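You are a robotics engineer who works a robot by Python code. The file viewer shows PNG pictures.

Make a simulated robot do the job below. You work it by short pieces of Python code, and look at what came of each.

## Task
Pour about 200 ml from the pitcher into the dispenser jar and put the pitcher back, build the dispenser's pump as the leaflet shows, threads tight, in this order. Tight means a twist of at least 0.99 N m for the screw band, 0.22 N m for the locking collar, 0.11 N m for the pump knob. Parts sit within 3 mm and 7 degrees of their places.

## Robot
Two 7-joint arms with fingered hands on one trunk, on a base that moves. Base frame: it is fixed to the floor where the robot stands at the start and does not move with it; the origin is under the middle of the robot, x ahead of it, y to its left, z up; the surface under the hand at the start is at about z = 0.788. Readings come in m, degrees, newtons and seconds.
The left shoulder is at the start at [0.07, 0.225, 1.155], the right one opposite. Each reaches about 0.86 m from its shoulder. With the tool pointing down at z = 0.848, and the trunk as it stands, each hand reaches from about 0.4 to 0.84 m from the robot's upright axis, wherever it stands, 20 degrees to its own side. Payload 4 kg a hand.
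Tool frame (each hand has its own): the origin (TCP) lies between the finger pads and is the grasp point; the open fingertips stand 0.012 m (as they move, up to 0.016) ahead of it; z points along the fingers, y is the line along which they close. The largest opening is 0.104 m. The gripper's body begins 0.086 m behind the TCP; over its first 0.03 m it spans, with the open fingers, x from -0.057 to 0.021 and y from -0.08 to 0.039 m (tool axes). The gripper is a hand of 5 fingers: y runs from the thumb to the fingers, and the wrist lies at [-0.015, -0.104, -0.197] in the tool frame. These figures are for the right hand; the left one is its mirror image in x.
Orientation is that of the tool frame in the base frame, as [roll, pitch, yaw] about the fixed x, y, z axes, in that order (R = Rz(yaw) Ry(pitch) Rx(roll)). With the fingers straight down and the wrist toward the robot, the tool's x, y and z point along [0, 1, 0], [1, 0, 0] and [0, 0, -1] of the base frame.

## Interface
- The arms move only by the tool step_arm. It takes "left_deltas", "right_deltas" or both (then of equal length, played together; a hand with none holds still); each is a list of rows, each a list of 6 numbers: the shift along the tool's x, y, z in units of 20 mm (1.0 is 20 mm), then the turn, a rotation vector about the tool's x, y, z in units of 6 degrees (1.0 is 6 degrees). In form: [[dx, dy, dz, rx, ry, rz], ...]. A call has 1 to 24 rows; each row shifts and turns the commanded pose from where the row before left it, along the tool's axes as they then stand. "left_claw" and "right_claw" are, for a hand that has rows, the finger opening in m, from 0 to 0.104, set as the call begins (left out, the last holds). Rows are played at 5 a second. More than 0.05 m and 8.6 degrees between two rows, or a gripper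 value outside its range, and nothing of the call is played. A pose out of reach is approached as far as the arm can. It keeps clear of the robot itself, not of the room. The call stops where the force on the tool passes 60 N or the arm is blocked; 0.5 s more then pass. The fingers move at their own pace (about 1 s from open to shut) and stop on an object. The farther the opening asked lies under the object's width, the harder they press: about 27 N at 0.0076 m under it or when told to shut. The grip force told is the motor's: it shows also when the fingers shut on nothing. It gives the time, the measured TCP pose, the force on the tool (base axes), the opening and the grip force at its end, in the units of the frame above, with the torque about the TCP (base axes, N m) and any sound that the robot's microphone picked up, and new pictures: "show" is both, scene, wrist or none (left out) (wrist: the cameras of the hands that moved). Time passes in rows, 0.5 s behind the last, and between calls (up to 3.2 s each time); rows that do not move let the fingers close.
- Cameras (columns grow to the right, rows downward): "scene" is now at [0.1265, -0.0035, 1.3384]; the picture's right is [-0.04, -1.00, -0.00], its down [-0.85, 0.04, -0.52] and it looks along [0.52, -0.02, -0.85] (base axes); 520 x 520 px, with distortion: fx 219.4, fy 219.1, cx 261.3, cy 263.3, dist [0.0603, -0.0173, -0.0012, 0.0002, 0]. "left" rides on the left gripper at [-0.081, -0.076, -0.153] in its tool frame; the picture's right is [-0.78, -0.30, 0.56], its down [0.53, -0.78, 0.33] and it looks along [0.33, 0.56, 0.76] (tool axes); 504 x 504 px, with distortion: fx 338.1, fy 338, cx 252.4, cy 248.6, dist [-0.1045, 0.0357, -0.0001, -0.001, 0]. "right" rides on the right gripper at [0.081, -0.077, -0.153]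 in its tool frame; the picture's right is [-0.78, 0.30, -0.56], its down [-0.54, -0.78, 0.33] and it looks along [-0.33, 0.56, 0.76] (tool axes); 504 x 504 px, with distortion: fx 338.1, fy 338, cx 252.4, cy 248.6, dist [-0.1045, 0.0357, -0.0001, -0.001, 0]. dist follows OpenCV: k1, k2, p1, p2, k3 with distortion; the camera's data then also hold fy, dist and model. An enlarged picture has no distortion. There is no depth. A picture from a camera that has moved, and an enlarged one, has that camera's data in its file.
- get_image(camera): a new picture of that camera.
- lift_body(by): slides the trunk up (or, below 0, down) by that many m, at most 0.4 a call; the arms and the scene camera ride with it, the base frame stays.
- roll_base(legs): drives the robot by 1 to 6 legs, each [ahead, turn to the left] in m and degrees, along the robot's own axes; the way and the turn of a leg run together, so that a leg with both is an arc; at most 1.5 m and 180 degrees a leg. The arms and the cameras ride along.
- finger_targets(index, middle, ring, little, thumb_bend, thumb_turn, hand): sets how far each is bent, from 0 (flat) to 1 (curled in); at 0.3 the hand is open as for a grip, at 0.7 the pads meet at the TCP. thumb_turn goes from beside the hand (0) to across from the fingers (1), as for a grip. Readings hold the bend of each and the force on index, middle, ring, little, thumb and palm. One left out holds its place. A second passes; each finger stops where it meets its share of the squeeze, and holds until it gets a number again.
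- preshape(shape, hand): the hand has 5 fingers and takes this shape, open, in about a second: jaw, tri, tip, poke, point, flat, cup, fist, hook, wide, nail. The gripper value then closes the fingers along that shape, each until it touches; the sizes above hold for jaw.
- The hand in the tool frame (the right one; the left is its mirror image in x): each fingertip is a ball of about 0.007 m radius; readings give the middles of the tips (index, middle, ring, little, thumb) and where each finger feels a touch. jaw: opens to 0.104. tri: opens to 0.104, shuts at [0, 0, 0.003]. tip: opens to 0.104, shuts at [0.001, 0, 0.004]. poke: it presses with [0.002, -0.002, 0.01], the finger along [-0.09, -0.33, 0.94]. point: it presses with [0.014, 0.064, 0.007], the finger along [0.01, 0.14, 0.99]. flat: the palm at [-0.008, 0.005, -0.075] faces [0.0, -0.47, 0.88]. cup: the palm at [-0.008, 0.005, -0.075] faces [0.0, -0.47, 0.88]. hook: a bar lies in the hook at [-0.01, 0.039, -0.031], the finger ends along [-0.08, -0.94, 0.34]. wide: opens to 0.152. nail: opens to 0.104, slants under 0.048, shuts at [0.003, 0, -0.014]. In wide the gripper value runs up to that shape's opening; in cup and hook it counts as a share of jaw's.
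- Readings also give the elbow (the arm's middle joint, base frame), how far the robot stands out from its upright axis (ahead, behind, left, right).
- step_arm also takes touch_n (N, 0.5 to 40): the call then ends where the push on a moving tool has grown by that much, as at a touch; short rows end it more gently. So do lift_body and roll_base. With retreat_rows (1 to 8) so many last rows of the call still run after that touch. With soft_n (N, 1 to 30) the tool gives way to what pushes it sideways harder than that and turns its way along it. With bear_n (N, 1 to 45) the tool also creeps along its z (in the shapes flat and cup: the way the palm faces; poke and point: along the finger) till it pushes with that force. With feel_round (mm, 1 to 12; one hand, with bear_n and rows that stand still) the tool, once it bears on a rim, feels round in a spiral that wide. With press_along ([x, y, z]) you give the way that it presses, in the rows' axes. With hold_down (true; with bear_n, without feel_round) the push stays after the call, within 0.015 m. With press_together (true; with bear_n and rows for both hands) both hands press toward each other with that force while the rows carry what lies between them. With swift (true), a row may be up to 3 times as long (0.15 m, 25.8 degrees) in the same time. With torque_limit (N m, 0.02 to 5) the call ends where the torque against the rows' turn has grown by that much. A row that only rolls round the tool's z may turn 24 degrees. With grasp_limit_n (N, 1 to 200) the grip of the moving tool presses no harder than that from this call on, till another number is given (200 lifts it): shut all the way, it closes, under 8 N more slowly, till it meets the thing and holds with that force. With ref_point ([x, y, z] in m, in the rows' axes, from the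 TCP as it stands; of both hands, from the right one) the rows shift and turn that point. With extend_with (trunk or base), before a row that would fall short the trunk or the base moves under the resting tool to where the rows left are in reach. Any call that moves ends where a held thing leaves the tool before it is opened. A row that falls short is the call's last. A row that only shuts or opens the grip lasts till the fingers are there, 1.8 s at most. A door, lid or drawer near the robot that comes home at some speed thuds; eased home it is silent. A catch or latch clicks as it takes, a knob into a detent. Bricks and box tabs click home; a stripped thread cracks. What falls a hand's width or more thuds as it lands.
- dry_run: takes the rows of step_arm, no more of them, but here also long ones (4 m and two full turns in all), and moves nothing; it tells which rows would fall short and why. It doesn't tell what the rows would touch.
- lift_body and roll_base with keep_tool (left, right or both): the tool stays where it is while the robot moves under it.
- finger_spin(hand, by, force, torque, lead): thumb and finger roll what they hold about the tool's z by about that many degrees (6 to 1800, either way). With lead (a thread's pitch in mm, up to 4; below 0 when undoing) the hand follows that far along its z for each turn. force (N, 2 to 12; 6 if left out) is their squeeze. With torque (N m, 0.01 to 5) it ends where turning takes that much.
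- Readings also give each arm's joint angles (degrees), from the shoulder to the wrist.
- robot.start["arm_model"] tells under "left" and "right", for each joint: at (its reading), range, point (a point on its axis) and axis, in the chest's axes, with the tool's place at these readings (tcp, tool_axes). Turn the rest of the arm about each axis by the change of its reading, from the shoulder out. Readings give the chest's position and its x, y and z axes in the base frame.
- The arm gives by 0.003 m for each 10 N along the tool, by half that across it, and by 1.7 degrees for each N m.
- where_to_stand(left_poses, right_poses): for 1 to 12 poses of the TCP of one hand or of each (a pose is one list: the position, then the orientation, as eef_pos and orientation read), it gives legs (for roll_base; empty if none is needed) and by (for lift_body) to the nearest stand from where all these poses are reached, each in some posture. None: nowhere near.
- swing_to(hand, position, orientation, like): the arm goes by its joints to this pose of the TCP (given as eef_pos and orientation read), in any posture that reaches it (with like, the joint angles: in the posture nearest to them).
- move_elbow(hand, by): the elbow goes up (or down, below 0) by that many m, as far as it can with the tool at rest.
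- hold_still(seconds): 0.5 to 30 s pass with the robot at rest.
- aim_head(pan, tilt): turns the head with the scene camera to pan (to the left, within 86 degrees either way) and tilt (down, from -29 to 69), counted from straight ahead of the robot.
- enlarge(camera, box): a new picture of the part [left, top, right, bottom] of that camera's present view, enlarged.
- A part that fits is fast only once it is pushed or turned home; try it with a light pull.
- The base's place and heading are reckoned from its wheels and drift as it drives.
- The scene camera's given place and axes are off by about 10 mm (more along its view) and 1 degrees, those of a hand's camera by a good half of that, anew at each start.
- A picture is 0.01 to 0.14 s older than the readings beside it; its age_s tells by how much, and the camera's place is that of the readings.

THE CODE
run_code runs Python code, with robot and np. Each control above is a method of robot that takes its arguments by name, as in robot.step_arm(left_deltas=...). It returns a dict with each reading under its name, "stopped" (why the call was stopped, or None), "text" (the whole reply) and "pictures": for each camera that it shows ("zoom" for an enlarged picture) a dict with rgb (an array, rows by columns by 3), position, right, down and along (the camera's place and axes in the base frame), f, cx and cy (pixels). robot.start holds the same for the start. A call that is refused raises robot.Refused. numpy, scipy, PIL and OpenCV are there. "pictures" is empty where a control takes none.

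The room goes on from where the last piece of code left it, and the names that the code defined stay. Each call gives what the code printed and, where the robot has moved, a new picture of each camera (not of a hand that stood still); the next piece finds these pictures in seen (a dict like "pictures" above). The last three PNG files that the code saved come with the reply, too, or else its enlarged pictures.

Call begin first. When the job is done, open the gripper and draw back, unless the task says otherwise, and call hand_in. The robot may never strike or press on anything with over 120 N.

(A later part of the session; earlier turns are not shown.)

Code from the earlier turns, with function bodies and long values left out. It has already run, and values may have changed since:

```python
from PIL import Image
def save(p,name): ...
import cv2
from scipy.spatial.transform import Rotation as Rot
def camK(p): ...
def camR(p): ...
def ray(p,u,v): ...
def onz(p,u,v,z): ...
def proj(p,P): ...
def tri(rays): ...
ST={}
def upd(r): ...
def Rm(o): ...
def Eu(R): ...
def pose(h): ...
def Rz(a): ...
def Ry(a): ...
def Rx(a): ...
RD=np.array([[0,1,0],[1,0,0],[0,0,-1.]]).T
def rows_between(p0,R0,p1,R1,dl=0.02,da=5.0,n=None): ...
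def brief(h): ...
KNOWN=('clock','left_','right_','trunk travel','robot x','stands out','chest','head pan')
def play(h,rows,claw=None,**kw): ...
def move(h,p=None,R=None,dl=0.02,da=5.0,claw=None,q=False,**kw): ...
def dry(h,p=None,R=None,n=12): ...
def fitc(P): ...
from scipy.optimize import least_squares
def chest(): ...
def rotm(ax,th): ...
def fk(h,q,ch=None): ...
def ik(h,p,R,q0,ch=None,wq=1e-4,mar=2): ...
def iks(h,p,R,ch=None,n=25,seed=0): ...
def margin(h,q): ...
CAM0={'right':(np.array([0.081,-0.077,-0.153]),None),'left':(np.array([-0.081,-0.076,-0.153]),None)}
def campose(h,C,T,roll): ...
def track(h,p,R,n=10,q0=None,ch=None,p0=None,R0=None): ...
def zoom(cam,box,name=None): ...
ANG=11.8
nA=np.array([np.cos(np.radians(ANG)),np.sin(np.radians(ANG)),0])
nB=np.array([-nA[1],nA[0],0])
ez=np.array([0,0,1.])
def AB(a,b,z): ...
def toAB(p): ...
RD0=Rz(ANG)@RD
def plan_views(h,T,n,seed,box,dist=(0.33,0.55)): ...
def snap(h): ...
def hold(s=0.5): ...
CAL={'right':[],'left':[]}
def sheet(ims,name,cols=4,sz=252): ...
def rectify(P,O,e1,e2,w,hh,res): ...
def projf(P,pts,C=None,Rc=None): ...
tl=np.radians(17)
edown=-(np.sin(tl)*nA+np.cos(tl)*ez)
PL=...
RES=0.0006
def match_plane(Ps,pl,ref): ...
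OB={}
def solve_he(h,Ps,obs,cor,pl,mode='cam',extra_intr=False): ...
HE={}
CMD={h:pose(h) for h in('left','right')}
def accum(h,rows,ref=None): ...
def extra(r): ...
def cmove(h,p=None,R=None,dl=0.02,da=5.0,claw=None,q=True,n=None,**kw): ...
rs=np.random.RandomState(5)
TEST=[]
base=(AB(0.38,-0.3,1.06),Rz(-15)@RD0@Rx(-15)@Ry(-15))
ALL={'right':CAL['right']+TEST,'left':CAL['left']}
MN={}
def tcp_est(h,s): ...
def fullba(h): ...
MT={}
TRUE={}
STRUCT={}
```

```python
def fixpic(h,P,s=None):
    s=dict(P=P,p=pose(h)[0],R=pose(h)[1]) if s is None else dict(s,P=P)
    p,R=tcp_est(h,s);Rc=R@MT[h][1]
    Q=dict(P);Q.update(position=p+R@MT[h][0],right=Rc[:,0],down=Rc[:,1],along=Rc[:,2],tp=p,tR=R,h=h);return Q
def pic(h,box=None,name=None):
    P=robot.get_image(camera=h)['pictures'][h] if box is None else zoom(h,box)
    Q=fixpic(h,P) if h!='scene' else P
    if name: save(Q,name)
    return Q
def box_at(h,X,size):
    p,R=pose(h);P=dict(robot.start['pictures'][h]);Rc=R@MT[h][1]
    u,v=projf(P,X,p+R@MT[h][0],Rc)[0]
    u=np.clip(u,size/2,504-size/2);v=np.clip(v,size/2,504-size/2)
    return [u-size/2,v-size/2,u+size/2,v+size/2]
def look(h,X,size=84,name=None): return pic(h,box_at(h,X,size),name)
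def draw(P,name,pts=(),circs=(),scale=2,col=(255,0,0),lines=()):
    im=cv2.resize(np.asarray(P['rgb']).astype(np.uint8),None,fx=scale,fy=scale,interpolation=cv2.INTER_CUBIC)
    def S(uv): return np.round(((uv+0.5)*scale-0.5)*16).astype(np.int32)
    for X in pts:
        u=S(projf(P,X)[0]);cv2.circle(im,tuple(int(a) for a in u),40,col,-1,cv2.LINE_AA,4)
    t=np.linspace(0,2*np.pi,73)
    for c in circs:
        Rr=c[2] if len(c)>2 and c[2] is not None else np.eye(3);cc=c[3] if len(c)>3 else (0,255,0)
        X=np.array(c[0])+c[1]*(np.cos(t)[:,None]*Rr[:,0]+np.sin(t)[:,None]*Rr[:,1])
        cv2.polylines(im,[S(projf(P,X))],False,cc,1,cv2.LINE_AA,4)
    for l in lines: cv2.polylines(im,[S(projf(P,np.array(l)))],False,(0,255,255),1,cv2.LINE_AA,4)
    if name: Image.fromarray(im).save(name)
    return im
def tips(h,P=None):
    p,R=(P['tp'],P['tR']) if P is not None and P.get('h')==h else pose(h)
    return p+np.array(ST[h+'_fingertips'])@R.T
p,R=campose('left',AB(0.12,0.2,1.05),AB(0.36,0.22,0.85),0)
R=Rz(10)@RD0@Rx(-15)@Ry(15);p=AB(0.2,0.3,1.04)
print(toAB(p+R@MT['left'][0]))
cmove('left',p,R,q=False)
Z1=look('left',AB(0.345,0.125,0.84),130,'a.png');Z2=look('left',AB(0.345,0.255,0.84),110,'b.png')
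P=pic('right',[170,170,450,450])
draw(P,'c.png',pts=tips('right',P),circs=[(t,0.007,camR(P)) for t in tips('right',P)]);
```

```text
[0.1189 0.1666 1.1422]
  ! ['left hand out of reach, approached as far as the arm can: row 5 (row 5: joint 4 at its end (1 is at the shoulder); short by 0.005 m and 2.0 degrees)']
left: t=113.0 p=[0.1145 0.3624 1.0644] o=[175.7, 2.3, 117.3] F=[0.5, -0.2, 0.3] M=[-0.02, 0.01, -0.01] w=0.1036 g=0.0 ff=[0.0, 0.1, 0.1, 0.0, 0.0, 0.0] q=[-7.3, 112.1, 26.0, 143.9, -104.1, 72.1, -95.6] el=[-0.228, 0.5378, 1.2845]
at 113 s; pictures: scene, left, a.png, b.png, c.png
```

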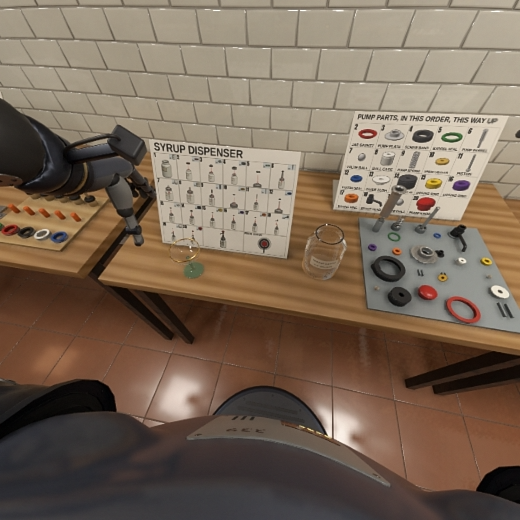

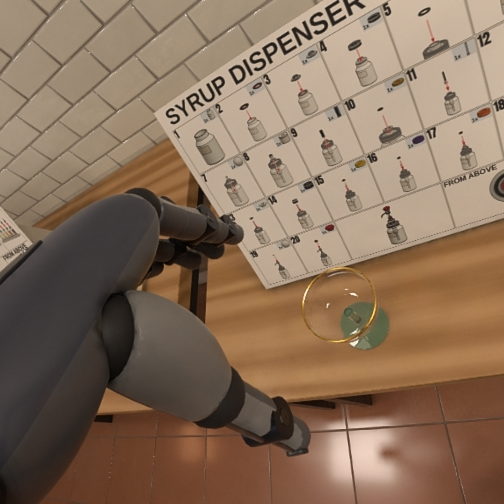

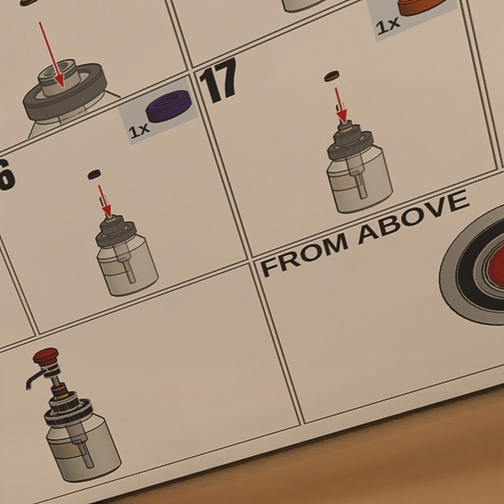

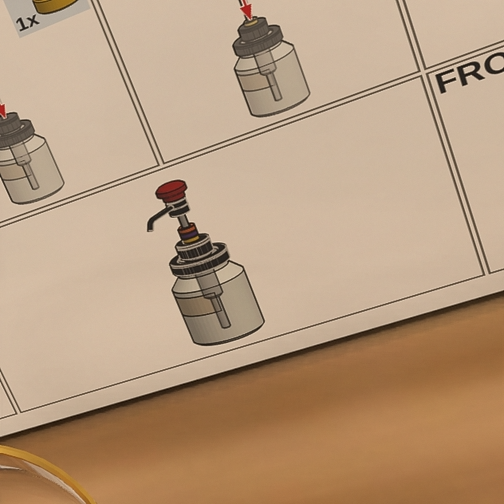

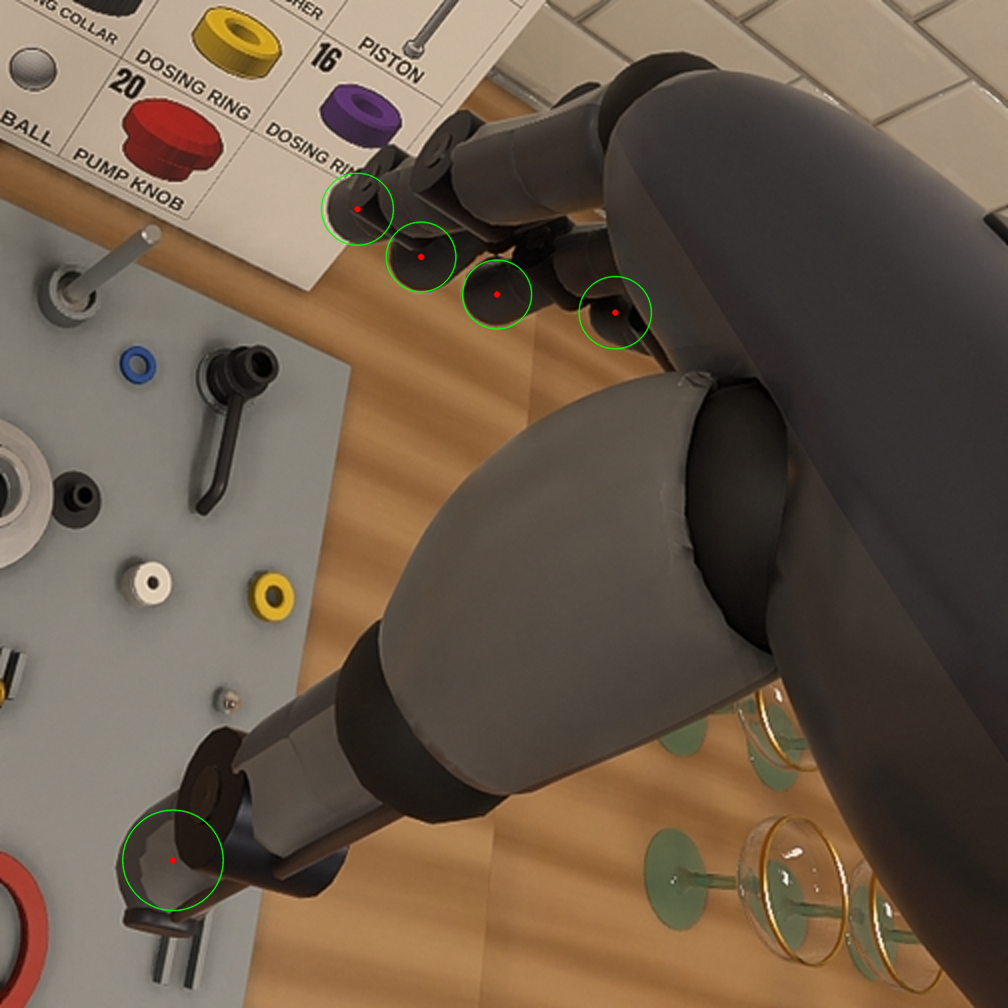

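```python
for h in ALL:
    for s,(p,R) in zip(ALL[h],TRUE[h]):
        Rc=R@MT[h][1];s['Q']=dict(s['P'],position=p+R@MT[h][0],right=Rc[:,0],down=Rc[:,1],along=Rc[:,2],tp=p,tR=R,h=h)
def planefit(X):
    c=X.mean(0);n=np.linalg.svd(X-c)[2][2];return c,n*np.sign(n[2])
for h in STRUCT:
    c,n=planefit(STRUCT[h]);print(h,toAB(c),toAB(n),np.degrees(np.arctan2(-n[1],-n[0])))
def onplane(P,u,v,c,n):
    o,w=ray(P,u,v);return o+w*((c-o)@n)/(w@n)
cL,nL=planefit(STRUCT['left'])
QL=fixpic('left',seen['left'])
print('leaf TL',toAB(onplane(QL,153,110,cL,nL)),'BL',toAB(onplane(QL,266,288,cL,nL)))
Q=CAL['left'][11]['Q']
print('coupe base',toAB(onz(QL,364,326,0.79)),toAB(onz(Q,312,298,0.79)))
print('coupe rim',toAB(tri([ray(QL,339,305),ray(Q,308,279)])[0]))
print('table edge',toAB(onz(Q,230,361,.788)),toAB(onz(Q,500,342,.788)))
def chest_at(a,b,hd,z): return AB(a,b,z),Rz(ANG+hd)
def segd(p,q,u,v):
    t=np.linspace(0,1,25)[:,None];A=p+(q-p)*t;d=v-u;s=np.clip((A-u)@d/(d@d),0,1)[:,None];return np.linalg.norm(A-(u+s*d),axis=1).min()
LT=(AB(0.42,0.04,1.095),AB(0.42,0.475,1.095))
PC=np.array([0.626,0.555,0.845])
Rg=Rz(2+70)@RD
for (a,b,hd,z) in [(0,0.2,-35,1.30),(0,0.2,-35,1.36),(0,0.2,-45,1.36),(-0.03,0.2,-35,1.33)]:
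    ch=chest_at(a,b,hd,z);print(a,b,hd,z)
    qs=iks('left',PC,Rg,ch,n=30);o=[]
    for q in qs:
        _,_,pts=fk('left',q,ch)
        o.append((pts[3][2],q.round().tolist(),toAB(pts[3]).round(2).tolist(),round(min(segd(pts[1],pts[3],*LT),segd(pts[3],pts[5],*LT)),3)))
    for x in sorted(o)[::3]: print('   ',x[1:])
```

```text
right [ 0.6783 -0.283   0.9272] [-0.8664  0.01    0.4993] 11.138308020255527
left [0.4321 0.2543 0.9455] [-0.8669  0.0054  0.4985] 11.445591643862597
leaf TL [0.4926 0.4762 1.0484] BL [0.3418 0.4782 0.7862]
coupe base [0.2485 0.3376 0.79  ] [0.2518 0.3412 0.79  ]
coupe rim [0.2532 0.34   0.8722]
table edge [0.1718 0.4642 0.788 ] [0.1702 0.1106 0.788 ]
0 0.2 -35 1.3
    ([24.0, 13.0, 33.0, 72.0, 145.0, 80.0, -120.0], [0.35, 0.33, 1.01], np.float64(0.074))
    ([27.0, 8.0, 41.0, 72.0, -42.0, -76.0, 55.0], [0.35, 0.3, 1.02], np.float64(0.071))
    ([18.0, 26.0, 14.0, 72.0, -16.0, -86.0, 74.0], [0.36, 0.41, 1.03], np.float64(0.066))
    ([39.0, -1.0, 62.0, 72.0, -59.0, -64.0, 44.0], [0.37, 0.23, 1.05], np.float64(0.048))
    ([41.0, -2.0, 65.0, 72.0, 118.0, 61.0, -137.0], [0.37, 0.22, 1.06], np.float64(0.041))
    ([21.0, 51.0, -25.0, 72.0, -162.0, 86.0, -79.0], [0.41, 0.5, 1.11], np.float64(0.012))
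    ([52.0, 64.0, -83.0, 72.0, -135.0, 74.0, -60.0], [0.46, 0.5, 1.2], np.float64(0.108))
    ([87.0, 9.0, 140.0, 72.0, 14.0, 14.0, -105.0], [0.49, 0.21, 1.27], np.float64(0.158))
0 0.2 -35 1.36
    ([25.0, 10.0, 38.0, 61.0, -41.0, -69.0, 64.0], [0.35, 0.32, 1.08], np.float64(0.026))
    ([19.0, 22.0, 17.0, 61.0, -22.0, -76.0, 76.0], [0.36, 0.38, 1.08], np.float64(0.023))
    ([29.0, 6.0, 48.0, 61.0, -49.0, -64.0, 59.0], [0.36, 0.29, 1.08], np.float64(0.021))
    ([37.0, 1.0, 63.0, 61.0, -61.0, -56.0, 53.0], [0.37, 0.25, 1.1], np.float64(0.004))
    ([39.0, 0.0, 68.0, 61.0, 115.0, 54.0, -129.0], [0.37, 0.24, 1.11], np.float64(0.003))
    ([46.0, -2.0, 80.0, 61.0, 106.0, 47.0, -132.0], [0.39, 0.22, 1.13], np.float64(0.026))
    ([34.0, 54.0, -57.0, 61.0, 31.0, -73.0, 113.0], [0.44, 0.48, 1.19], np.float64(0.09))
    ([76.0, 9.0, 138.0, 61.0, 20.0, 16.0, -103.0], [0.48, 0.22, 1.27], np.float64(0.153))
0 0.2 -45 1.36
    ([15.0, 16.0, 45.0, 68.0, -32.0, -71.0, 63.0], [0.35, 0.32, 1.06], np.float64(0.037))
    ([20.0, 13.0, 53.0, 68.0, -39.0, -68.0, 58.0], [0.35, 0.29, 1.06], np.float64(0.035))
    ([25.0, 9.0, 62.0, 68.0, -46.0, -63.0, 53.0], [0.36, 0.26, 1.07], np.float64(0.03))
    ([31.0, 7.0, 71.0, 68.0, -54.0, -58.0, 47.0], [0.37, 0.23, 1.08], np.float64(0.017))
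    ([48.0, 5.0, 96.0, 68.0, 108.0, 42.0, -143.0], [0.41, 0.17, 1.14], np.float64(0.037))
    ([3.0, 56.0, -18.0, 68.0, 23.0, -75.0, 108.0], [0.42, 0.48, 1.17], np.float64(0.069))
    ([34.0, 70.0, -75.0, 68.0, 46.0, -63.0, 126.0], [0.48, 0.47, 1.25], np.float64(0.147))
    ([56.0, 69.0, -109.0, 68.0, -125.0, 57.0, -48.0], [0.5, 0.45, 1.28], np.float64(0.17))
-0.03 0.2 -35 1.33
    ([28.0, 18.0, 28.0, 57.0, -32.0, -74.0, 67.0], [0.35, 0.34, 1.06], np.float64(0.036))
    ([32.0, 12.0, 42.0, 57.0, -45.0, -68.0, 61.0], [0.35, 0.3, 1.07], np.float64(0.033))
    ([25.0, 26.0, 12.0, 57.0, -18.0, -78.0, 76.0], [0.36, 0.39, 1.07], np.float64(0.03))
    ([39.0, 6.0, 57.0, 57.0, 121.0, 61.0, -126.0], [0.36, 0.26, 1.08], np.float64(0.02))
    ([24.0, 38.0, -10.0, 57.0, 1.0, -79.0, 88.0], [0.37, 0.44, 1.1], np.float64(0.006))
    ([51.0, 2.0, 81.0, 57.0, 101.0, 49.0, -131.0], [0.38, 0.22, 1.12], np.float64(0.018))
    ([36.0, 52.0, -51.0, 57.0, 30.0, -75.0, 106.0], [0.41, 0.47, 1.17], np.float64(0.06))
    ([78.0, 11.0, 137.0, 57.0, 20.0, 21.0, -105.0], [0.46, 0.23, 1.25], np.float64(0.135))
at 113 s; pictures: none, as the robot has not moved
```

```python
LT=(AB(0.493,0.05,1.05),AB(0.493,0.478,1.05))
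r=upd(robot.lift_body(by=0.26));print(extra(r),ST['trunk travel left (down, up)'],chest()[0])
def resync(*hs):
    for h in hs or('left','right'): CMD[h]=pose(h)
resync()
cmove('right',AB(0.2,-0.25,1.3),Rz(0)@RD0,q=False)
cmove('left',AB(0.24,0.33,1.27),Rz(30)@RD0,q=False)
def basepose():
    x,y,hd=ST['robot x, y, heading'];return toAB([x,y,0])[:2],hd-ANG
def legs_to(a,b,hd,back=False):
    p,h0=basepose();d=np.array([a,b])-p;L=np.linalg.norm(d);an=np.degrees(np.arctan2(d[1],d[0]))
    w=lambda x:(x+180)%360-180
    if back: an=w(an+180);L=-L
    return [[0,float(w(an-h0))],[float(L),0],[0,float(w(hd-an))]]
print(basepose(),legs_to(0.0,0.21,-40))
```

```text
[] [-0.908, 0.032] [-0.2195  0.0011  1.4104]
right: t=118.9 p=[ 0.2447 -0.2034  1.2995] o=[179.7, 0.3, 101.7] F=[0.3, -0.9, 0.7] M=[-0.02, 0.01, 0.02] w=0.1037 g=0.1 ff=[0.1, 0.0, 0.0, 0.1, 0.1, 0.0] q=[107.4, 83.8, -87.3, 138.2, -104.6, 80.5, -124.4] el=[0.0121, -0.5128, 1.4267]
left: t=120.3 p=[0.1659 0.3712 1.271 ] o=[179.7, -0.1, 132.0] F=[-0.5, 0.1, -0.1] M=[-0.03, -0.01, 0.01] w=0.1036 g=0.0 ff=[0.0, 0.1, 0.1, 0.0, 0.0, 0.0] q=[-28.5, 130.3, 30.2, 133.0, -106.7, 68.1, -75.0] el=[-0.1324, 0.5022, 1.5978]
(array([-0.2143,  0.0491]), 0.09999999999999964) [[0, 36.807250602919225], [0.26800130672143685, 0], [0, -76.90725060291922]]
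at 120 s; pictures: scene, right, left
```

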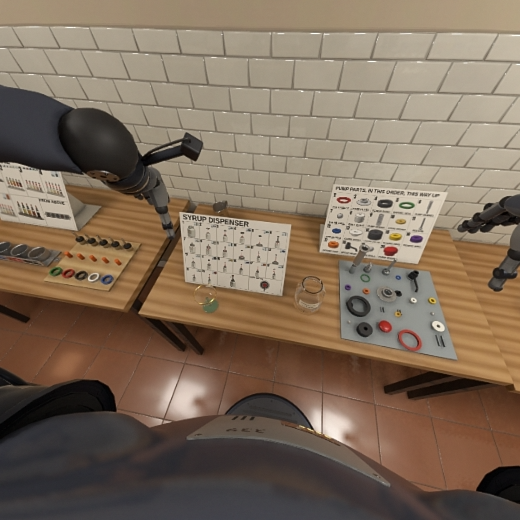

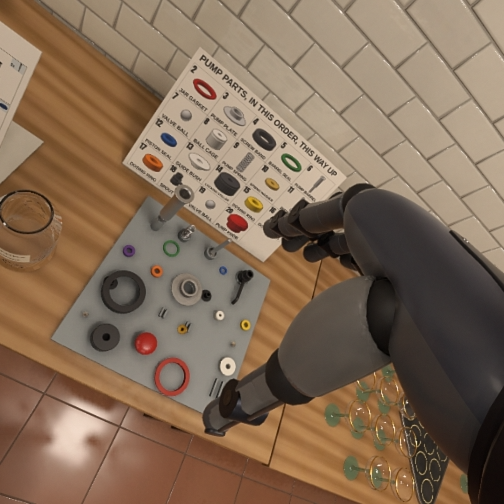

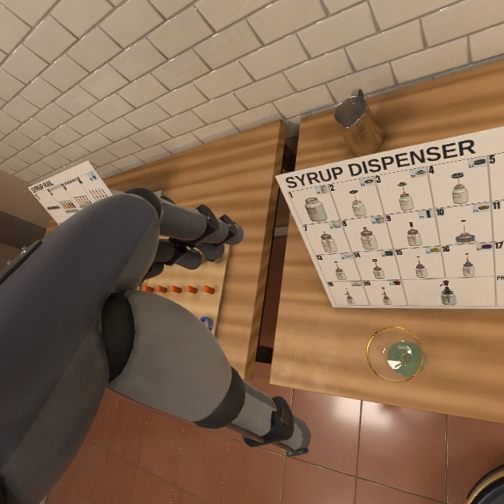

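```python
r=upd(robot.roll_base(legs=legs_to(0.0,0.21,-40)));print(extra(r),r['stopped'],basepose())
resync();brief('left');brief('right')
r=upd(robot.aim_head(pan=35,tilt=55))
```

```text
[] None (array([-0.0012,  0.2103]), -40.400000000000006)
left: t=127.4 p=[0.4911 0.2337 1.2706] o=[-180.0, -0.1, 91.2] F=[0.1, 0.1, -0.3] M=[-0.01, 0.02, -0.01] w=0.1036 g=0.0 ff=[0.0, 0.0, 0.0, 0.0, 0.0, 0.1] q=[-28.4, 130.3, 30.1, 132.7, -106.4, 67.9, -75.5] el=[0.3515, 0.5253, 1.5974]
right: t=127.4 p=[ 0.1772 -0.254   1.3011] o=[179.8, 0.3, 61.0] F=[-0.3, -0.3, 0.1] M=[0.01, 0.0, -0.04] w=0.1037 g=0.0 ff=[0.0, 0.0, 0.1, 0.0, 0.0, 0.0] q=[107.2, 83.5, -87.1, 137.9, -104.4, 80.8, -124.4] el=[-0.1997, -0.3358, 1.4272]
at 129 s; pictures: scene, right, left
```

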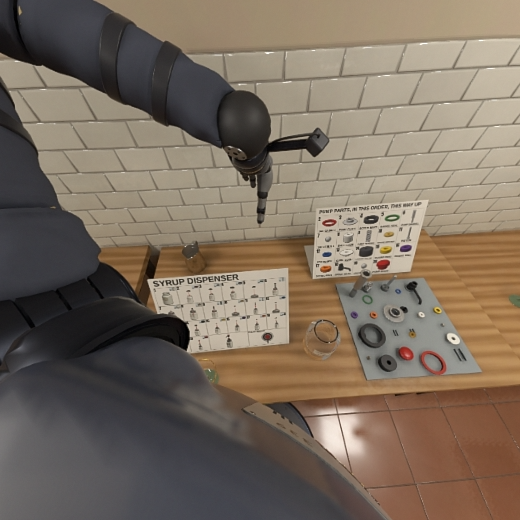

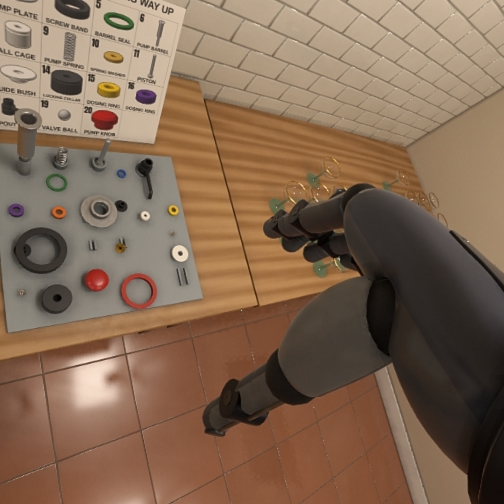

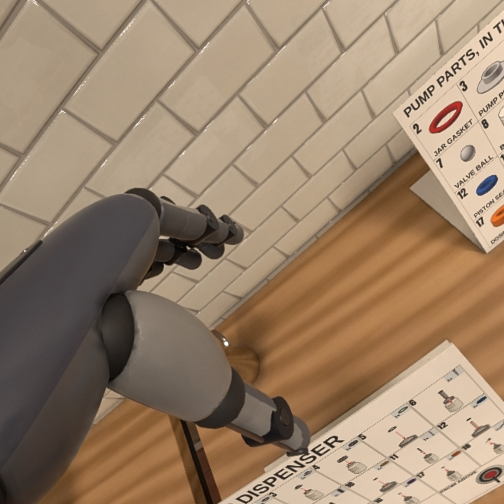

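```python
def clear(h):
    _,_,pts=fk(h,ST[h+'_joint angles']);print('  elbow',toAB(pts[3]).round(3),'wrist',toAB(pts[5]).round(3),'axis-to-leaflet',round(min(segd(pts[1],pts[3],*LT),segd(pts[3],pts[5],*LT),segd(pts[5],pose(h)[0],*LT)),3),'chest z',chest()[0][2])
PCe=AB(0.735,0.425,0.85)
cmove('left',AB(0.62,0.36,1.2),Rg,q=False);clear('left')
cmove('left',AB(0.66,0.37,1.08),Rg,q=False);clear('left');hold()
PP1=look('left',PCe,130,'a.png')
cmove('left',AB(0.70,0.30,1.0),Rg,q=False);clear('left');hold()
PP2=look('left',PCe,190,'b.png')
```

```text
left: t=132.3 p=[0.5338 0.479  1.2009] o=[179.9, -0.1, 161.9] F=[0.3, 0.2, 0.4] M=[-0.03, 0.0, 0.01] w=0.1036 g=0.0 ff=[0.0, 0.0, 0.0, 0.0, 0.1, 0.0] q=[-14.9, 109.8, -0.1, 118.8, -107.4, 93.0, -45.1] el=[0.3159, 0.6177, 1.5138]
  elbow [0.436 0.541 1.513] wrist [0.553 0.277 1.397] axis-to-leaflet 0.198 chest z 1.4099
left: t=134.2 p=[0.5702 0.4967 1.0803] o=[179.9, -0.1, 161.9] F=[-0.4, -0.2, 0.4] M=[0.01, 0.0, 0.0] w=0.1036 g=0.0 ff=[0.0, 0.0, 0.1, 0.0, 0.0, 0.1] q=[-49.1, 113.7, 11.1, 105.2, -113.7, 74.0, -38.7] el=[0.3709, 0.5761, 1.4854]
  elbow [0.481 0.489 1.484] wrist [0.594 0.287 1.277] axis-to-leaflet 0.168 chest z 1.4099
  ! ['left hand out of reach, approached as far as the arm can: row 5 (row 5: joint 1, 2 at its end (1 is at the shoulder); short by 0.011 m and 0.0 degrees)']
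left: t=136.3 p=[0.6087 0.4534 1.0224] o=[-179.4, 0.2, 162.0] F=[-0.5, 0.0, 0.0] M=[-0.04, -0.02, 0.03] w=0.1036 g=0.1 ff=[0.0, 0.0, 0.0, 0.1, 0.0, 0.1] q=[-65.9, 146.1, -2.1, 91.3, -89.0, 44.3, -31.7] el=[0.4405, 0.4042, 1.502]
  elbow [0.514 0.31  1.502] wrist [0.624 0.238 1.221] axis-to-leaflet 0.178 chest z 1.4086
at 137 s; pictures: scene, left, a.png, b.png
```

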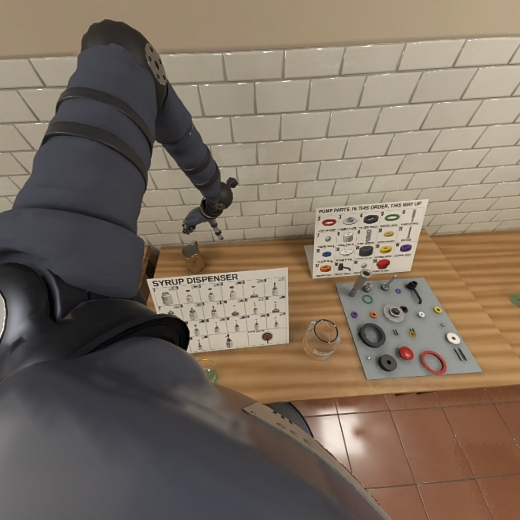

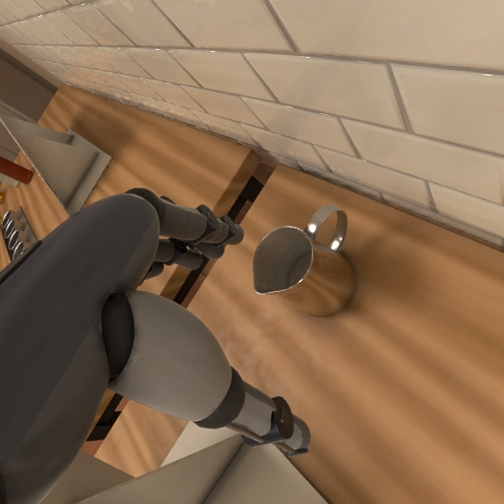

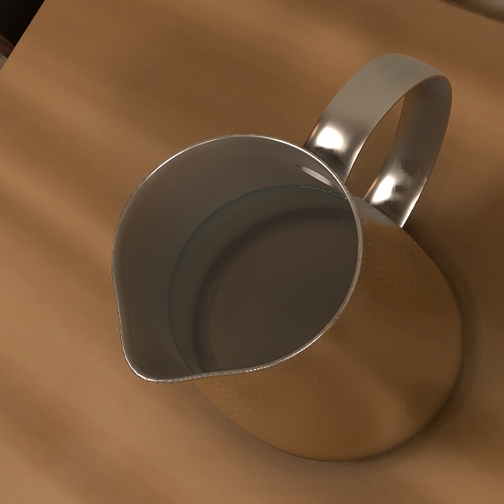

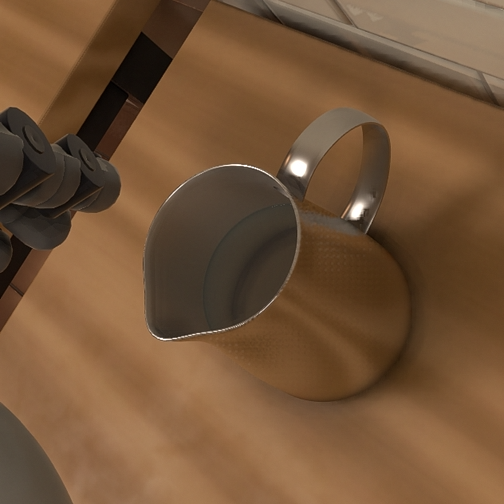

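```python
def fit_circle(obs,x0,fixz=None,fixr=None):
    # obs: list of (P,[(u,v),...]); horizontal circle
    rays=[ray(P,u,v) for P,pts in obs for u,v in pts]
    O=np.array([r[0] for r in rays]);W=np.array([r[1] for r in rays])
    def f(x):
        z=x[2] if fixz is None else fixz;r=x[3] if fixr is None else fixr
        X=O+W*((z-O[:,2])/W[:,2])[:,None];return np.r_[np.linalg.norm(X[:,:2]-x[:2],axis=1)-r,1e-6*(x-x0)]
    s=least_squares(f,np.array(x0,float),x_scale=0.001);x=s.x
    if fixz is not None:x[2]=fixz
    if fixr is not None:x[3]=fixr
    return x,np.sqrt(np.mean(s.fun[:-4]**2))
r1=[(113,245),(124,205),(150,170),(190,145),(240,134),(290,143),(330,168),(355,205),(361,245),(350,290),(322,332),(285,360)]
r2=[(147,238),(162,205),(195,175),(235,164),(270,174),(293,200),(299,235),(290,275),(265,310)]
b1=[(430,255),(455,297),(464,340),(452,390),(420,430),(380,453),(340,461),(290,454)]
b2=[(392,258),(408,285),(412,315),(402,355),(375,385),(335,401),(300,397)]
rimc,e=fit_circle([(PP1,r1),(PP2,r2)],[0.63,0.56,0.88,0.037]);print(rimc,e)
bc,e=fit_circle([(PP1,b1),(PP2,b2)],[0.63,0.56,0.79,0.04]);print(bc,e)
print(fit_circle([(PP1,b1),(PP2,b2)],[0.63,0.56,0.79,0.04],fixz=0.792))
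lip=tri([ray(PP1,140,377),ray(PP2,157,337)]);print('lip',lip)
w1=[(168,300),(176,262),(200,226),(240,198),(285,185),(175,345)]
w2=[(204,290),(208,260),(228,230),(258,210),(211,322)]
print('liquid',fit_circle([(PP1,w1),(PP2,w2)],[0.63,0.56,0.85,0.04]))
for z in (0.84,0.845,0.85,0.855,0.86):
    print(z,[round(np.linalg.norm(onz(P,u,v,z)[:2]-rimc[:2]),4) for P,w in((PP1,w1),(PP2,w2)) for u,v in w])
print('handle',tri([ray(PP1,325,152),ray(PP2,292,183)]),tri([ray(PP1,452,105),ray(PP2,390,150)]))
QL=fixpic('left',seen['left']);print('wall',toAB(onz(QL,280,165,.788)),toAB(onz(QL,500,247,.788)))
qs=iks('left',np.r_[rimc[:2],0.85],Rg,n=40)
for q in sorted(qs,key=lambda q:q[2]):
    _,_,pts=fk('left',q);print(q.round().tolist(),toAB(pts[3]).round(2).tolist(),round(min(segd(pts[1],pts[3],*LT),segd(pts[3],pts[5],*LT)),3))
```

```text
[0.6286 0.5525 0.8904 0.035 ] 0.00028954613548881256
[0.6289 0.5519 0.782  0.0425] 0.0004707965905784661
(array([0.6293, 0.5478, 0.792 , 0.0415]), np.float64(0.0007867396599329416))
lip (array([0.5849, 0.5474, 0.8878]), [np.float64(0.00017716555813627558), np.float64(0.00017716555813635312)])
liquid (array([0.6288, 0.5529, 0.8394, 0.0358]), np.float64(0.0005280704271370123))
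0.84 [np.float64(0.0358), np.float64(0.0356), np.float64(0.0353), np.float64(0.0353), np.float64(0.0363), np.float64(0.0365), np.float64(0.035), np.float64(0.0363), np.float64(0.036), np.float64(0.0358), np.float64(0.0346)]
0.845 [np.float64(0.034), np.float64(0.0334), np.float64(0.0329), np.float64(0.0331), np.float64(0.0346), np.float64(0.0354), np.float64(0.0322), np.float64(0.0329), np.float64(0.0326), np.float64(0.033), np.float64(0.0329)]
0.85 [np.float64(0.0322), np.float64(0.0312), np.float64(0.0305), np.float64(0.031), np.float64(0.033), np.float64(0.0343), np.float64(0.0294), np.float64(0.0295), np.float64(0.0292), np.float64(0.0305), np.float64(0.0314)]
0.855 [np.float64(0.0305), np.float64(0.029), np.float64(0.0282), np.float64(0.0288), np.float64(0.0314), np.float64(0.0334), np.float64(0.0268), np.float64(0.0261), np.float64(0.0258), np.float64(0.0281), np.float64(0.0301)]
0.86 [np.float64(0.029), np.float64(0.0269), np.float64(0.0258), np.float64(0.0267), np.float64(0.03), np.float64(0.0326), np.float64(0.0244), np.float64(0.0227), np.float64(0.0225), np.float64(0.0259), np.float64(0.0292)]
handle (array([0.6673, 0.5582, 0.8725]), [np.float64(0.0013294718736060732), np.float64(0.0013294718736059149)]) (array([0.7048, 0.5525, 0.8409]), [np.float64(0.0011503692389194348), np.float64(0.001150369238919416)])
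wall [0.855  0.5782 0.788 ] [0.8527 0.2587 0.788 ]
[69.0, 48.0, -145.0, 54.0, -103.0, 43.0, -44.0] [0.51, 0.38, 1.31] 0.147
[69.0, 49.0, -144.0, 54.0, 76.0, -43.0, 136.0] [0.51, 0.38, 1.31] 0.146
[68.0, 49.0, -143.0, 54.0, -105.0, 44.0, -44.0] [0.51, 0.39, 1.31] 0.146
[51.0, 56.0, -103.0, 54.0, -126.0, 56.0, -52.0] [0.49, 0.43, 1.28] 0.134
[45.0, 56.0, -91.0, 54.0, -131.0, 59.0, -54.0] [0.48, 0.44, 1.27] 0.129
[40.0, 56.0, -80.0, 54.0, 44.0, -61.0, 123.0] [0.47, 0.45, 1.26] 0.123
[31.0, 54.0, -62.0, 54.0, 35.0, -65.0, 118.0] [0.45, 0.46, 1.24] 0.112
[19.0, 47.0, -30.0, 54.0, -162.0, 70.0, -73.0] [0.42, 0.45, 1.19] 0.086
[19.0, 47.0, -30.0, 54.0, -162.0, 70.0, -73.0] [0.42, 0.45, 1.19] 0.086
[16.0, 44.0, -21.0, 54.0, 12.0, -71.0, 103.0] [0.41, 0.45, 1.18] 0.077
[16.0, 43.0, -20.0, 54.0, 11.0, -71.0, 103.0] [0.41, 0.45, 1.18] 0.076
[15.0, 26.0, 17.0, 54.0, 162.0, 70.0, -97.0] [0.37, 0.38, 1.13] 0.044
[15.0, 26.0, 17.0, 54.0, 162.0, 70.0, -97.0] [0.37, 0.38, 1.13] 0.044
[15.0, 26.0, 17.0, 54.0, 162.0, 70.0, -97.0] [0.37, 0.38, 1.13] 0.044
[16.0, 24.0, 20.0, 54.0, -21.0, -69.0, 81.0] [0.37, 0.38, 1.13] 0.043
[18.0, 21.0, 26.0, 54.0, -27.0, -67.0, 78.0] [0.36, 0.36, 1.12] 0.04
[19.0, 19.0, 32.0, 54.0, -31.0, -66.0, 75.0] [0.36, 0.35, 1.12] 0.039
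[24.0, 13.0, 46.0, 54.0, 137.0, 61.0, -112.0] [0.36, 0.31, 1.12] 0.04
[24.0, 13.0, 46.0, 54.0, -44.0, -61.0, 68.0] [0.36, 0.31, 1.12] 0.04
[25.0, 12.0, 49.0, 54.0, -46.0, -60.0, 66.0] [0.36, 0.3, 1.13] 0.041
[26.0, 11.0, 51.0, 54.0, -47.0, -59.0, 66.0] [0.36, 0.3, 1.13] 0.041
[27.0, 10.0, 53.0, 54.0, -49.0, -58.0, 65.0] [0.37, 0.29, 1.13] 0.042
[32.0, 7.0, 65.0, 54.0, -59.0, -53.0, 60.0] [0.37, 0.26, 1.14] 0.049
[32.0, 7.0, 65.0, 54.0, -59.0, -53.0, 60.0] [0.37, 0.26, 1.14] 0.049
[41.0, 5.0, 83.0, 54.0, 105.0, 44.0, -125.0] [0.39, 0.23, 1.16] 0.065
[43.0, 4.0, 87.0, 54.0, 102.0, 42.0, -126.0] [0.4, 0.22, 1.17] 0.07
[45.0, 4.0, 92.0, 54.0, 98.0, 39.0, -126.0] [0.41, 0.22, 1.18] 0.075
[46.0, 4.0, 92.0, 54.0, 97.0, 39.0, -127.0] [0.41, 0.22, 1.18] 0.076
[64.0, 12.0, 132.0, 54.0, -138.0, -19.0, 69.0] [0.47, 0.21, 1.26] 0.123
[66.0, 14.0, 138.0, 54.0, 28.0, 17.0, -103.0] [0.48, 0.22, 1.27] 0.129
at 137 s; pictures: none, as the robot has not moved
```

```python
PIT=np.array([0.6287,0.5523,0.85]);HD=6.7
Rg=Rz(HD+80)@RD
cmove('left',AB(0.62,0.36,1.2),q=True);clear('left')
ph=AB(0.55,0.42,1.25)
cmove('left',ph,Rg,q=False);clear('left')
qg,e=ik('left',PIT,Rg,[51,56,-103,54,-126,56,-52]);print(qg.round(),e)
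q1,e=track('left',ph,Rg,8,qg,None,PIT,Rg);print(q1.round(),e,toAB(fk('left',q1)[2][3]))
```

```text
elbow [0.429 0.464 1.611] wrist [0.555 0.275 1.399] axis-to-leaflet 0.196 chest z 1.411
left: t=141.6 p=[0.454  0.5188 1.2513] o=[179.7, 0.2, 176.8] F=[0.9, -0.7, 0.0] M=[0.02, 0.04, 0.01] w=0.1036 g=0.1 ff=[0.0, 0.1, 0.1, 0.1, 0.0, 0.0] q=[5.2, 131.8, -24.8, 129.2, -88.8, 82.0, -35.6] el=[0.2478, 0.5903, 1.6241]
  elbow [0.362 0.529 1.625] wrist [0.508 0.321 1.447] axis-to-leaflet 0.209 chest z 1.4104
[  51.   51.  -99.   44. -118.   63.  -49.] 3.4480226177211006e-08
[  37.  106.  -38.  129. -102.  112.  -39.] 2.3295590543474364e-07 [0.3805 0.604  1.4829]
at 142 s; pictures: scene, left
```

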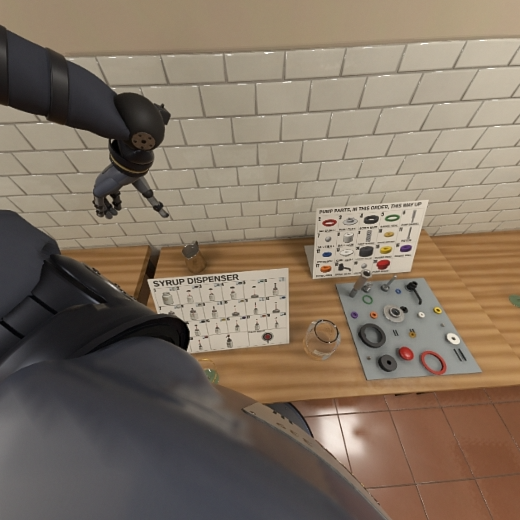

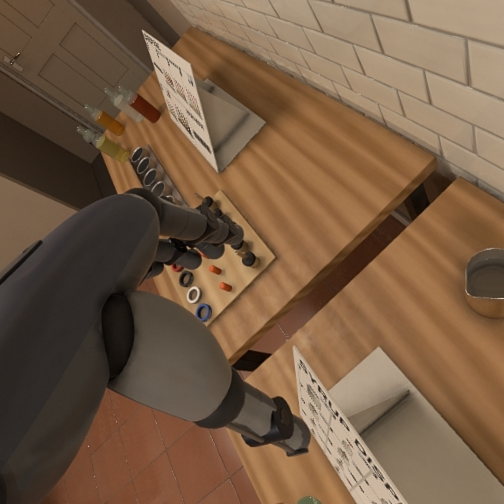

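```python
GP=PIT-Rg@np.array([0.010,0,0])
cmove('left',np.r_[GP[:2],1.2],Rg,q=False);clear('left')
cmove('left',np.r_[GP[:2],1.1],Rg,q=False);clear('left')
r=upd(robot.move_elbow(hand='left',by=-0.1));print(extra(r));brief('left');clear('left')
```

```text
left: t=144.2 p=[0.6395 0.5471 1.1993] o=[179.7, 0.2, 176.8] F=[0.0, 0.9, -0.7] M=[-0.02, -0.03, -0.02] w=0.1036 g=0.0 ff=[0.0, 0.0, 0.0, 0.0, 0.0, 0.0] q=[-36.0, 124.5, 2.0, 85.4, -89.0, 76.9, -53.7] el=[0.3674, 0.5432, 1.5543]
  elbow [0.472 0.461 1.55 ] wrist [0.696 0.31  1.397] axis-to-leaflet 0.287 chest z 1.4104
left: t=145.5 p=[0.6408 0.5491 1.0998] o=[179.7, 0.2, 176.8] F=[0.8, 1.0, -0.4] M=[0.02, 0.01, 0.01] w=0.1036 g=0.0 ff=[0.0, 0.1, 0.0, 0.0, 0.1, 0.0] q=[-54.4, 124.7, 6.5, 81.8, -90.7, 66.4, -46.6] el=[0.4036, 0.5282, 1.5063]
  elbow [0.5   0.433 1.506] wrist [0.695 0.31  1.298] axis-to-leaflet 0.252 chest z 1.412
['left hand out of reach, approached as far as the arm can: row 1']
left: t=146.8 p=[0.6392 0.5503 1.1008] o=[179.7, 0.1, 176.8] F=[-0.4, 0.9, -0.6] M=[0.0, 0.03, 0.04] w=0.1036 g=0.0 ff=[0.1, 0.1, 0.1, 0.0, 0.1, 0.0] q=[-64.5, 111.1, 33.4, 81.9, -106.9, 81.7, -49.1] el=[0.3801, 0.5781, 1.4508]
  elbow [0.49  0.486 1.45 ] wrist [0.695 0.309 1.298] axis-to-leaflet 0.25 chest z 1.4094
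at 147 s; pictures: scene, left
```

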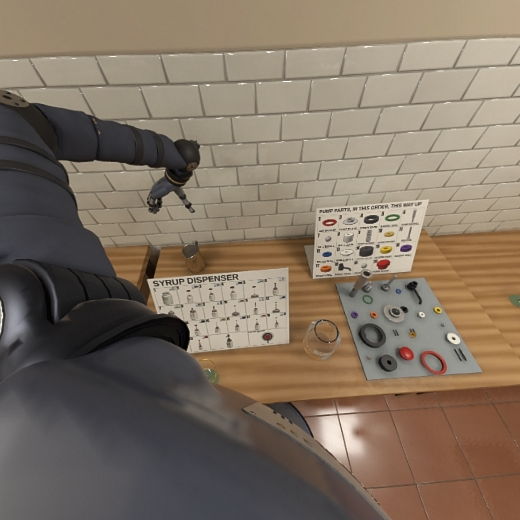

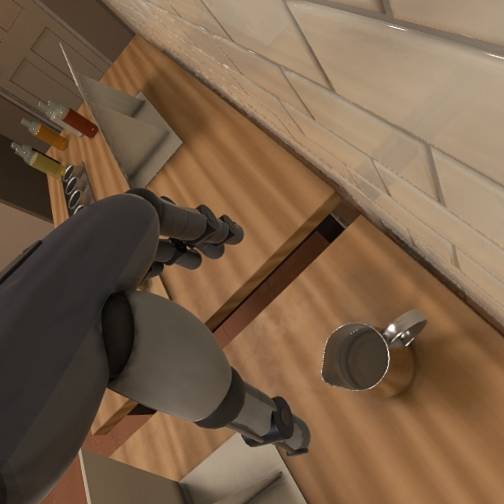

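```python
resync('left')
ph=AB(0.58,0.42,1.2)
cmove('left',ph,Rg,q=False);clear('left')
def swing_sim(h,q1):
    q0=np.array(ST[h+'_joint angles']);P=[]
    for t in np.linspace(0,1,21):
        p,R,pts=fk(h,q0+(np.array(q1)-q0)*t);P.append([toAB(p),toAB(p+R@MT[h][0]),toAB(pts[5]),toAB(pts[3])])
    P=np.array(P)
    for i,n in enumerate(('tcp','cam','wrist','elbow')): print('  ',n,P[:,i].min(0).round(2),P[:,i].max(0).round(2))
for like in ([90,90,-90,115,-100,100,-40],[110,80,-125,115,-100,100,-40],[70,100,-70,115,-100,100,-40]):
    q1,e=ik('left',ph,Rg,like);print(q1.round(),e);swing_sim('left',q1)
```

```text
left: t=150.6 p=[0.4817 0.5286 1.1989] o=[179.8, -0.2, 176.8] F=[-0.2, 0.0, -0.3] M=[-0.01, 0.02, 0.02] w=0.1036 g=0.1 ff=[0.1, 0.0, 0.0, 0.0, 0.0, 0.1] q=[0.5, 118.0, -23.2, 123.1, -99.4, 87.0, -34.1] el=[0.2818, 0.6181, 1.5592]
  elbow [0.404 0.551 1.561] wrist [0.539 0.324 1.397] axis-to-leaflet 0.172 chest z 1.4125
[  63.   97.  -68.  123. -114.  113.  -42.] 3.525991876536194e-07
   tcp [0.57 0.42 1.19] [0.58 0.45 1.2 ]
   cam [0.64 0.33 1.35] [0.64 0.36 1.35]
   wrist [0.54 0.32 1.39] [0.54 0.35 1.4 ]
   elbow [0.38 0.55 1.43] [0.4  0.61 1.56]
[  63.   97.  -68.  123. -114.  113.  -42.] 9.378802524977575e-07
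   tcp [0.57 0.42 1.19] [0.58 0.45 1.2 ]
   cam [0.64 0.33 1.35] [0.64 0.36 1.35]
   wrist [0.54 0.32 1.39] [0.54 0.35 1.4 ]
   elbow [0.38 0.55 1.43] [0.4  0.61 1.56]
[  54.   98.  -60.  123. -113.  112.  -41.] 9.99449036300831e-08
   tcp [0.57 0.42 1.2 ] [0.58 0.44 1.2 ]
   cam [0.64 0.33 1.35] [0.64 0.36 1.35]
   wrist [0.54 0.32 1.4 ] [0.54 0.35 1.4 ]
   elbow [0.39 0.55 1.44] [0.4  0.6  1.56]
at 151 s; pictures: scene, left
```

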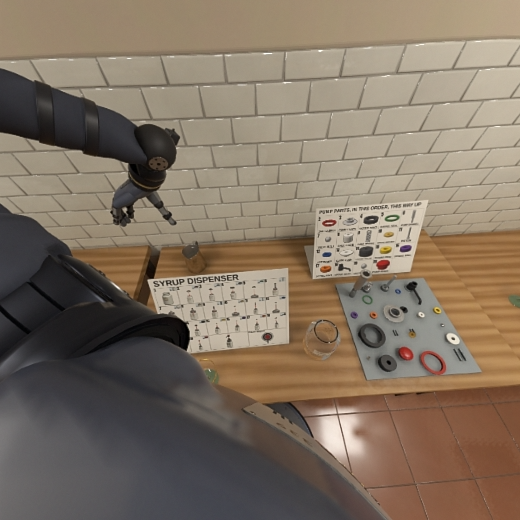

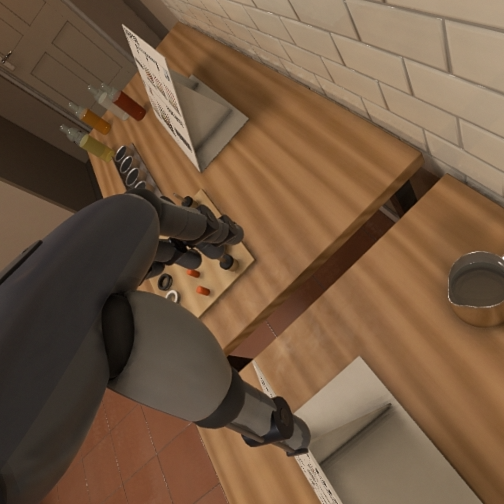

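```python
ph=AB(0.68,0.42,1.1)
q1,e=ik('left',ph,Rg,[75,75,-100,95,-110,90,-45]);print(q1.round(),e);swing_sim('left',q1)
def swing(h,p,R,like):
    r=upd(robot.swing_to(hand=h,position=[float(x) for x in p],orientation=[float(x) for x in Eu(R)],like=[float(x) for x in like]));print(extra(r),r['stopped']);CMD[h]=(np.array(p,float),R);brief(h);return r
q0=np.array(ST['left_joint angles']);Ps=np.array([toAB(fk('left',q0+(q1-q0)*t)[0]) for t in np.linspace(0,1,15)])
if Ps[:,0].max()<0.72 and Ps[:,2].min()>1.07:
    swing('left',ph,Rg,q1);clear('left')
```

```text
[  79.   84.  -98.   97. -122.   96.  -47.] 1.3557943921493183e-08
   tcp [0.58 0.42 1.1 ] [0.68 0.47 1.2 ]
   cam [0.64 0.33 1.25] [0.74 0.4  1.35]
   wrist [0.54 0.32 1.3 ] [0.64 0.39 1.4 ]
   elbow [0.39 0.55 1.4 ] [0.45 0.6  1.56]
[] None
left: t=154.0 p=[0.5795 0.5498 1.102 ] o=[-179.9, 0.0, 176.8] F=[0.3, 0.7, 1.0] M=[0.0, 0.02, 0.0] w=0.1036 g=0.0 ff=[0.0, 0.0, 0.0, 0.1, 0.0, 0.0] q=[63.3, 83.8, -81.7, 96.7, -123.2, 96.5, -48.0] el=[0.3265, 0.6303, 1.3983]
  elbow [0.449 0.55  1.397] wrist [0.638 0.323 1.3  ] axis-to-leaflet 0.194 chest z 1.4189
at 154 s; pictures: scene, left
```

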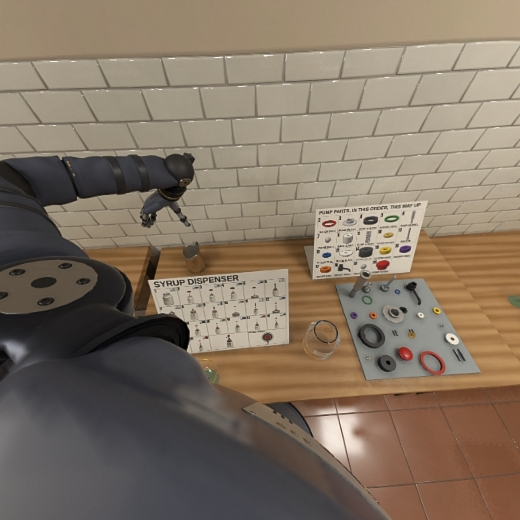

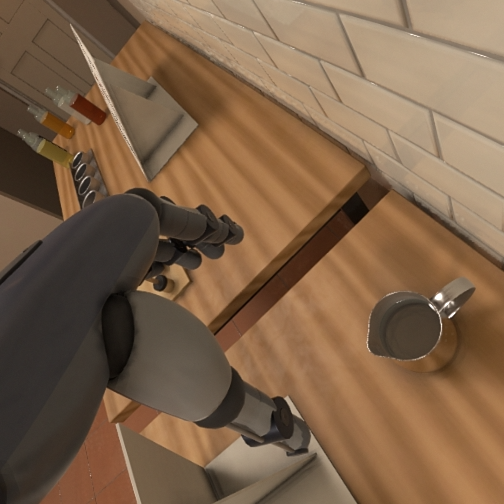

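```python
cmove('left',np.r_[GP[:2],1.02],Rg,q=False);clear('left')
cmove('left',np.r_[GP[:2],0.925],Rg,dl=0.012,q=False);clear('left')
for i in range(3):
    r=hold(8);print(ST['left_wrist_force'],ST['left_moment'],extra(r))
P=pic('left');draw(P,'a.png',circs=[(rimc[:3],0.035)],pts=tips('left',P));
```

```text
left: t=155.4 p=[0.639  0.5513 1.02  ] o=[-179.9, -0.1, 176.8] F=[0.0, -0.9, -0.5] M=[0.03, 0.01, -0.02] w=0.1036 g=0.0 ff=[0.0, 0.0, 0.1, 0.1, 0.0, 0.1] q=[58.5, 70.1, -83.7, 73.3, -125.4, 85.3, -52.5] el=[0.3732, 0.5788, 1.3505]
  elbow [0.482 0.493 1.353] wrist [0.697 0.313 1.218] axis-to-leaflet 0.234 chest z 1.4194
left: t=157.4 p=[0.6394 0.5515 0.9253] o=[-179.9, 0.0, 176.8] F=[-0.2, -0.4, 0.6] M=[-0.01, -0.01, 0.02] w=0.1036 g=0.1 ff=[0.0, 0.0, 0.1, 0.0, 0.0, 0.0] q=[50.5, 59.7, -85.5, 57.7, -125.9, 73.9, -51.0] el=[0.3835, 0.5412, 1.3034]
  elbow [0.485 0.451 1.304] wrist [0.696 0.312 1.123] axis-to-leaflet 0.188 chest z 1.4194
[-0.5, 0.0, 0.0] [0.0, 0.0, 0.0] []
[-0.4, 0.2, -0.1] [0.0, -0.01, 0.01] []
[0.4, -0.8, 0.7] [0.0, -0.01, -0.02] []
at 181 s; pictures: scene, left, a.png
```

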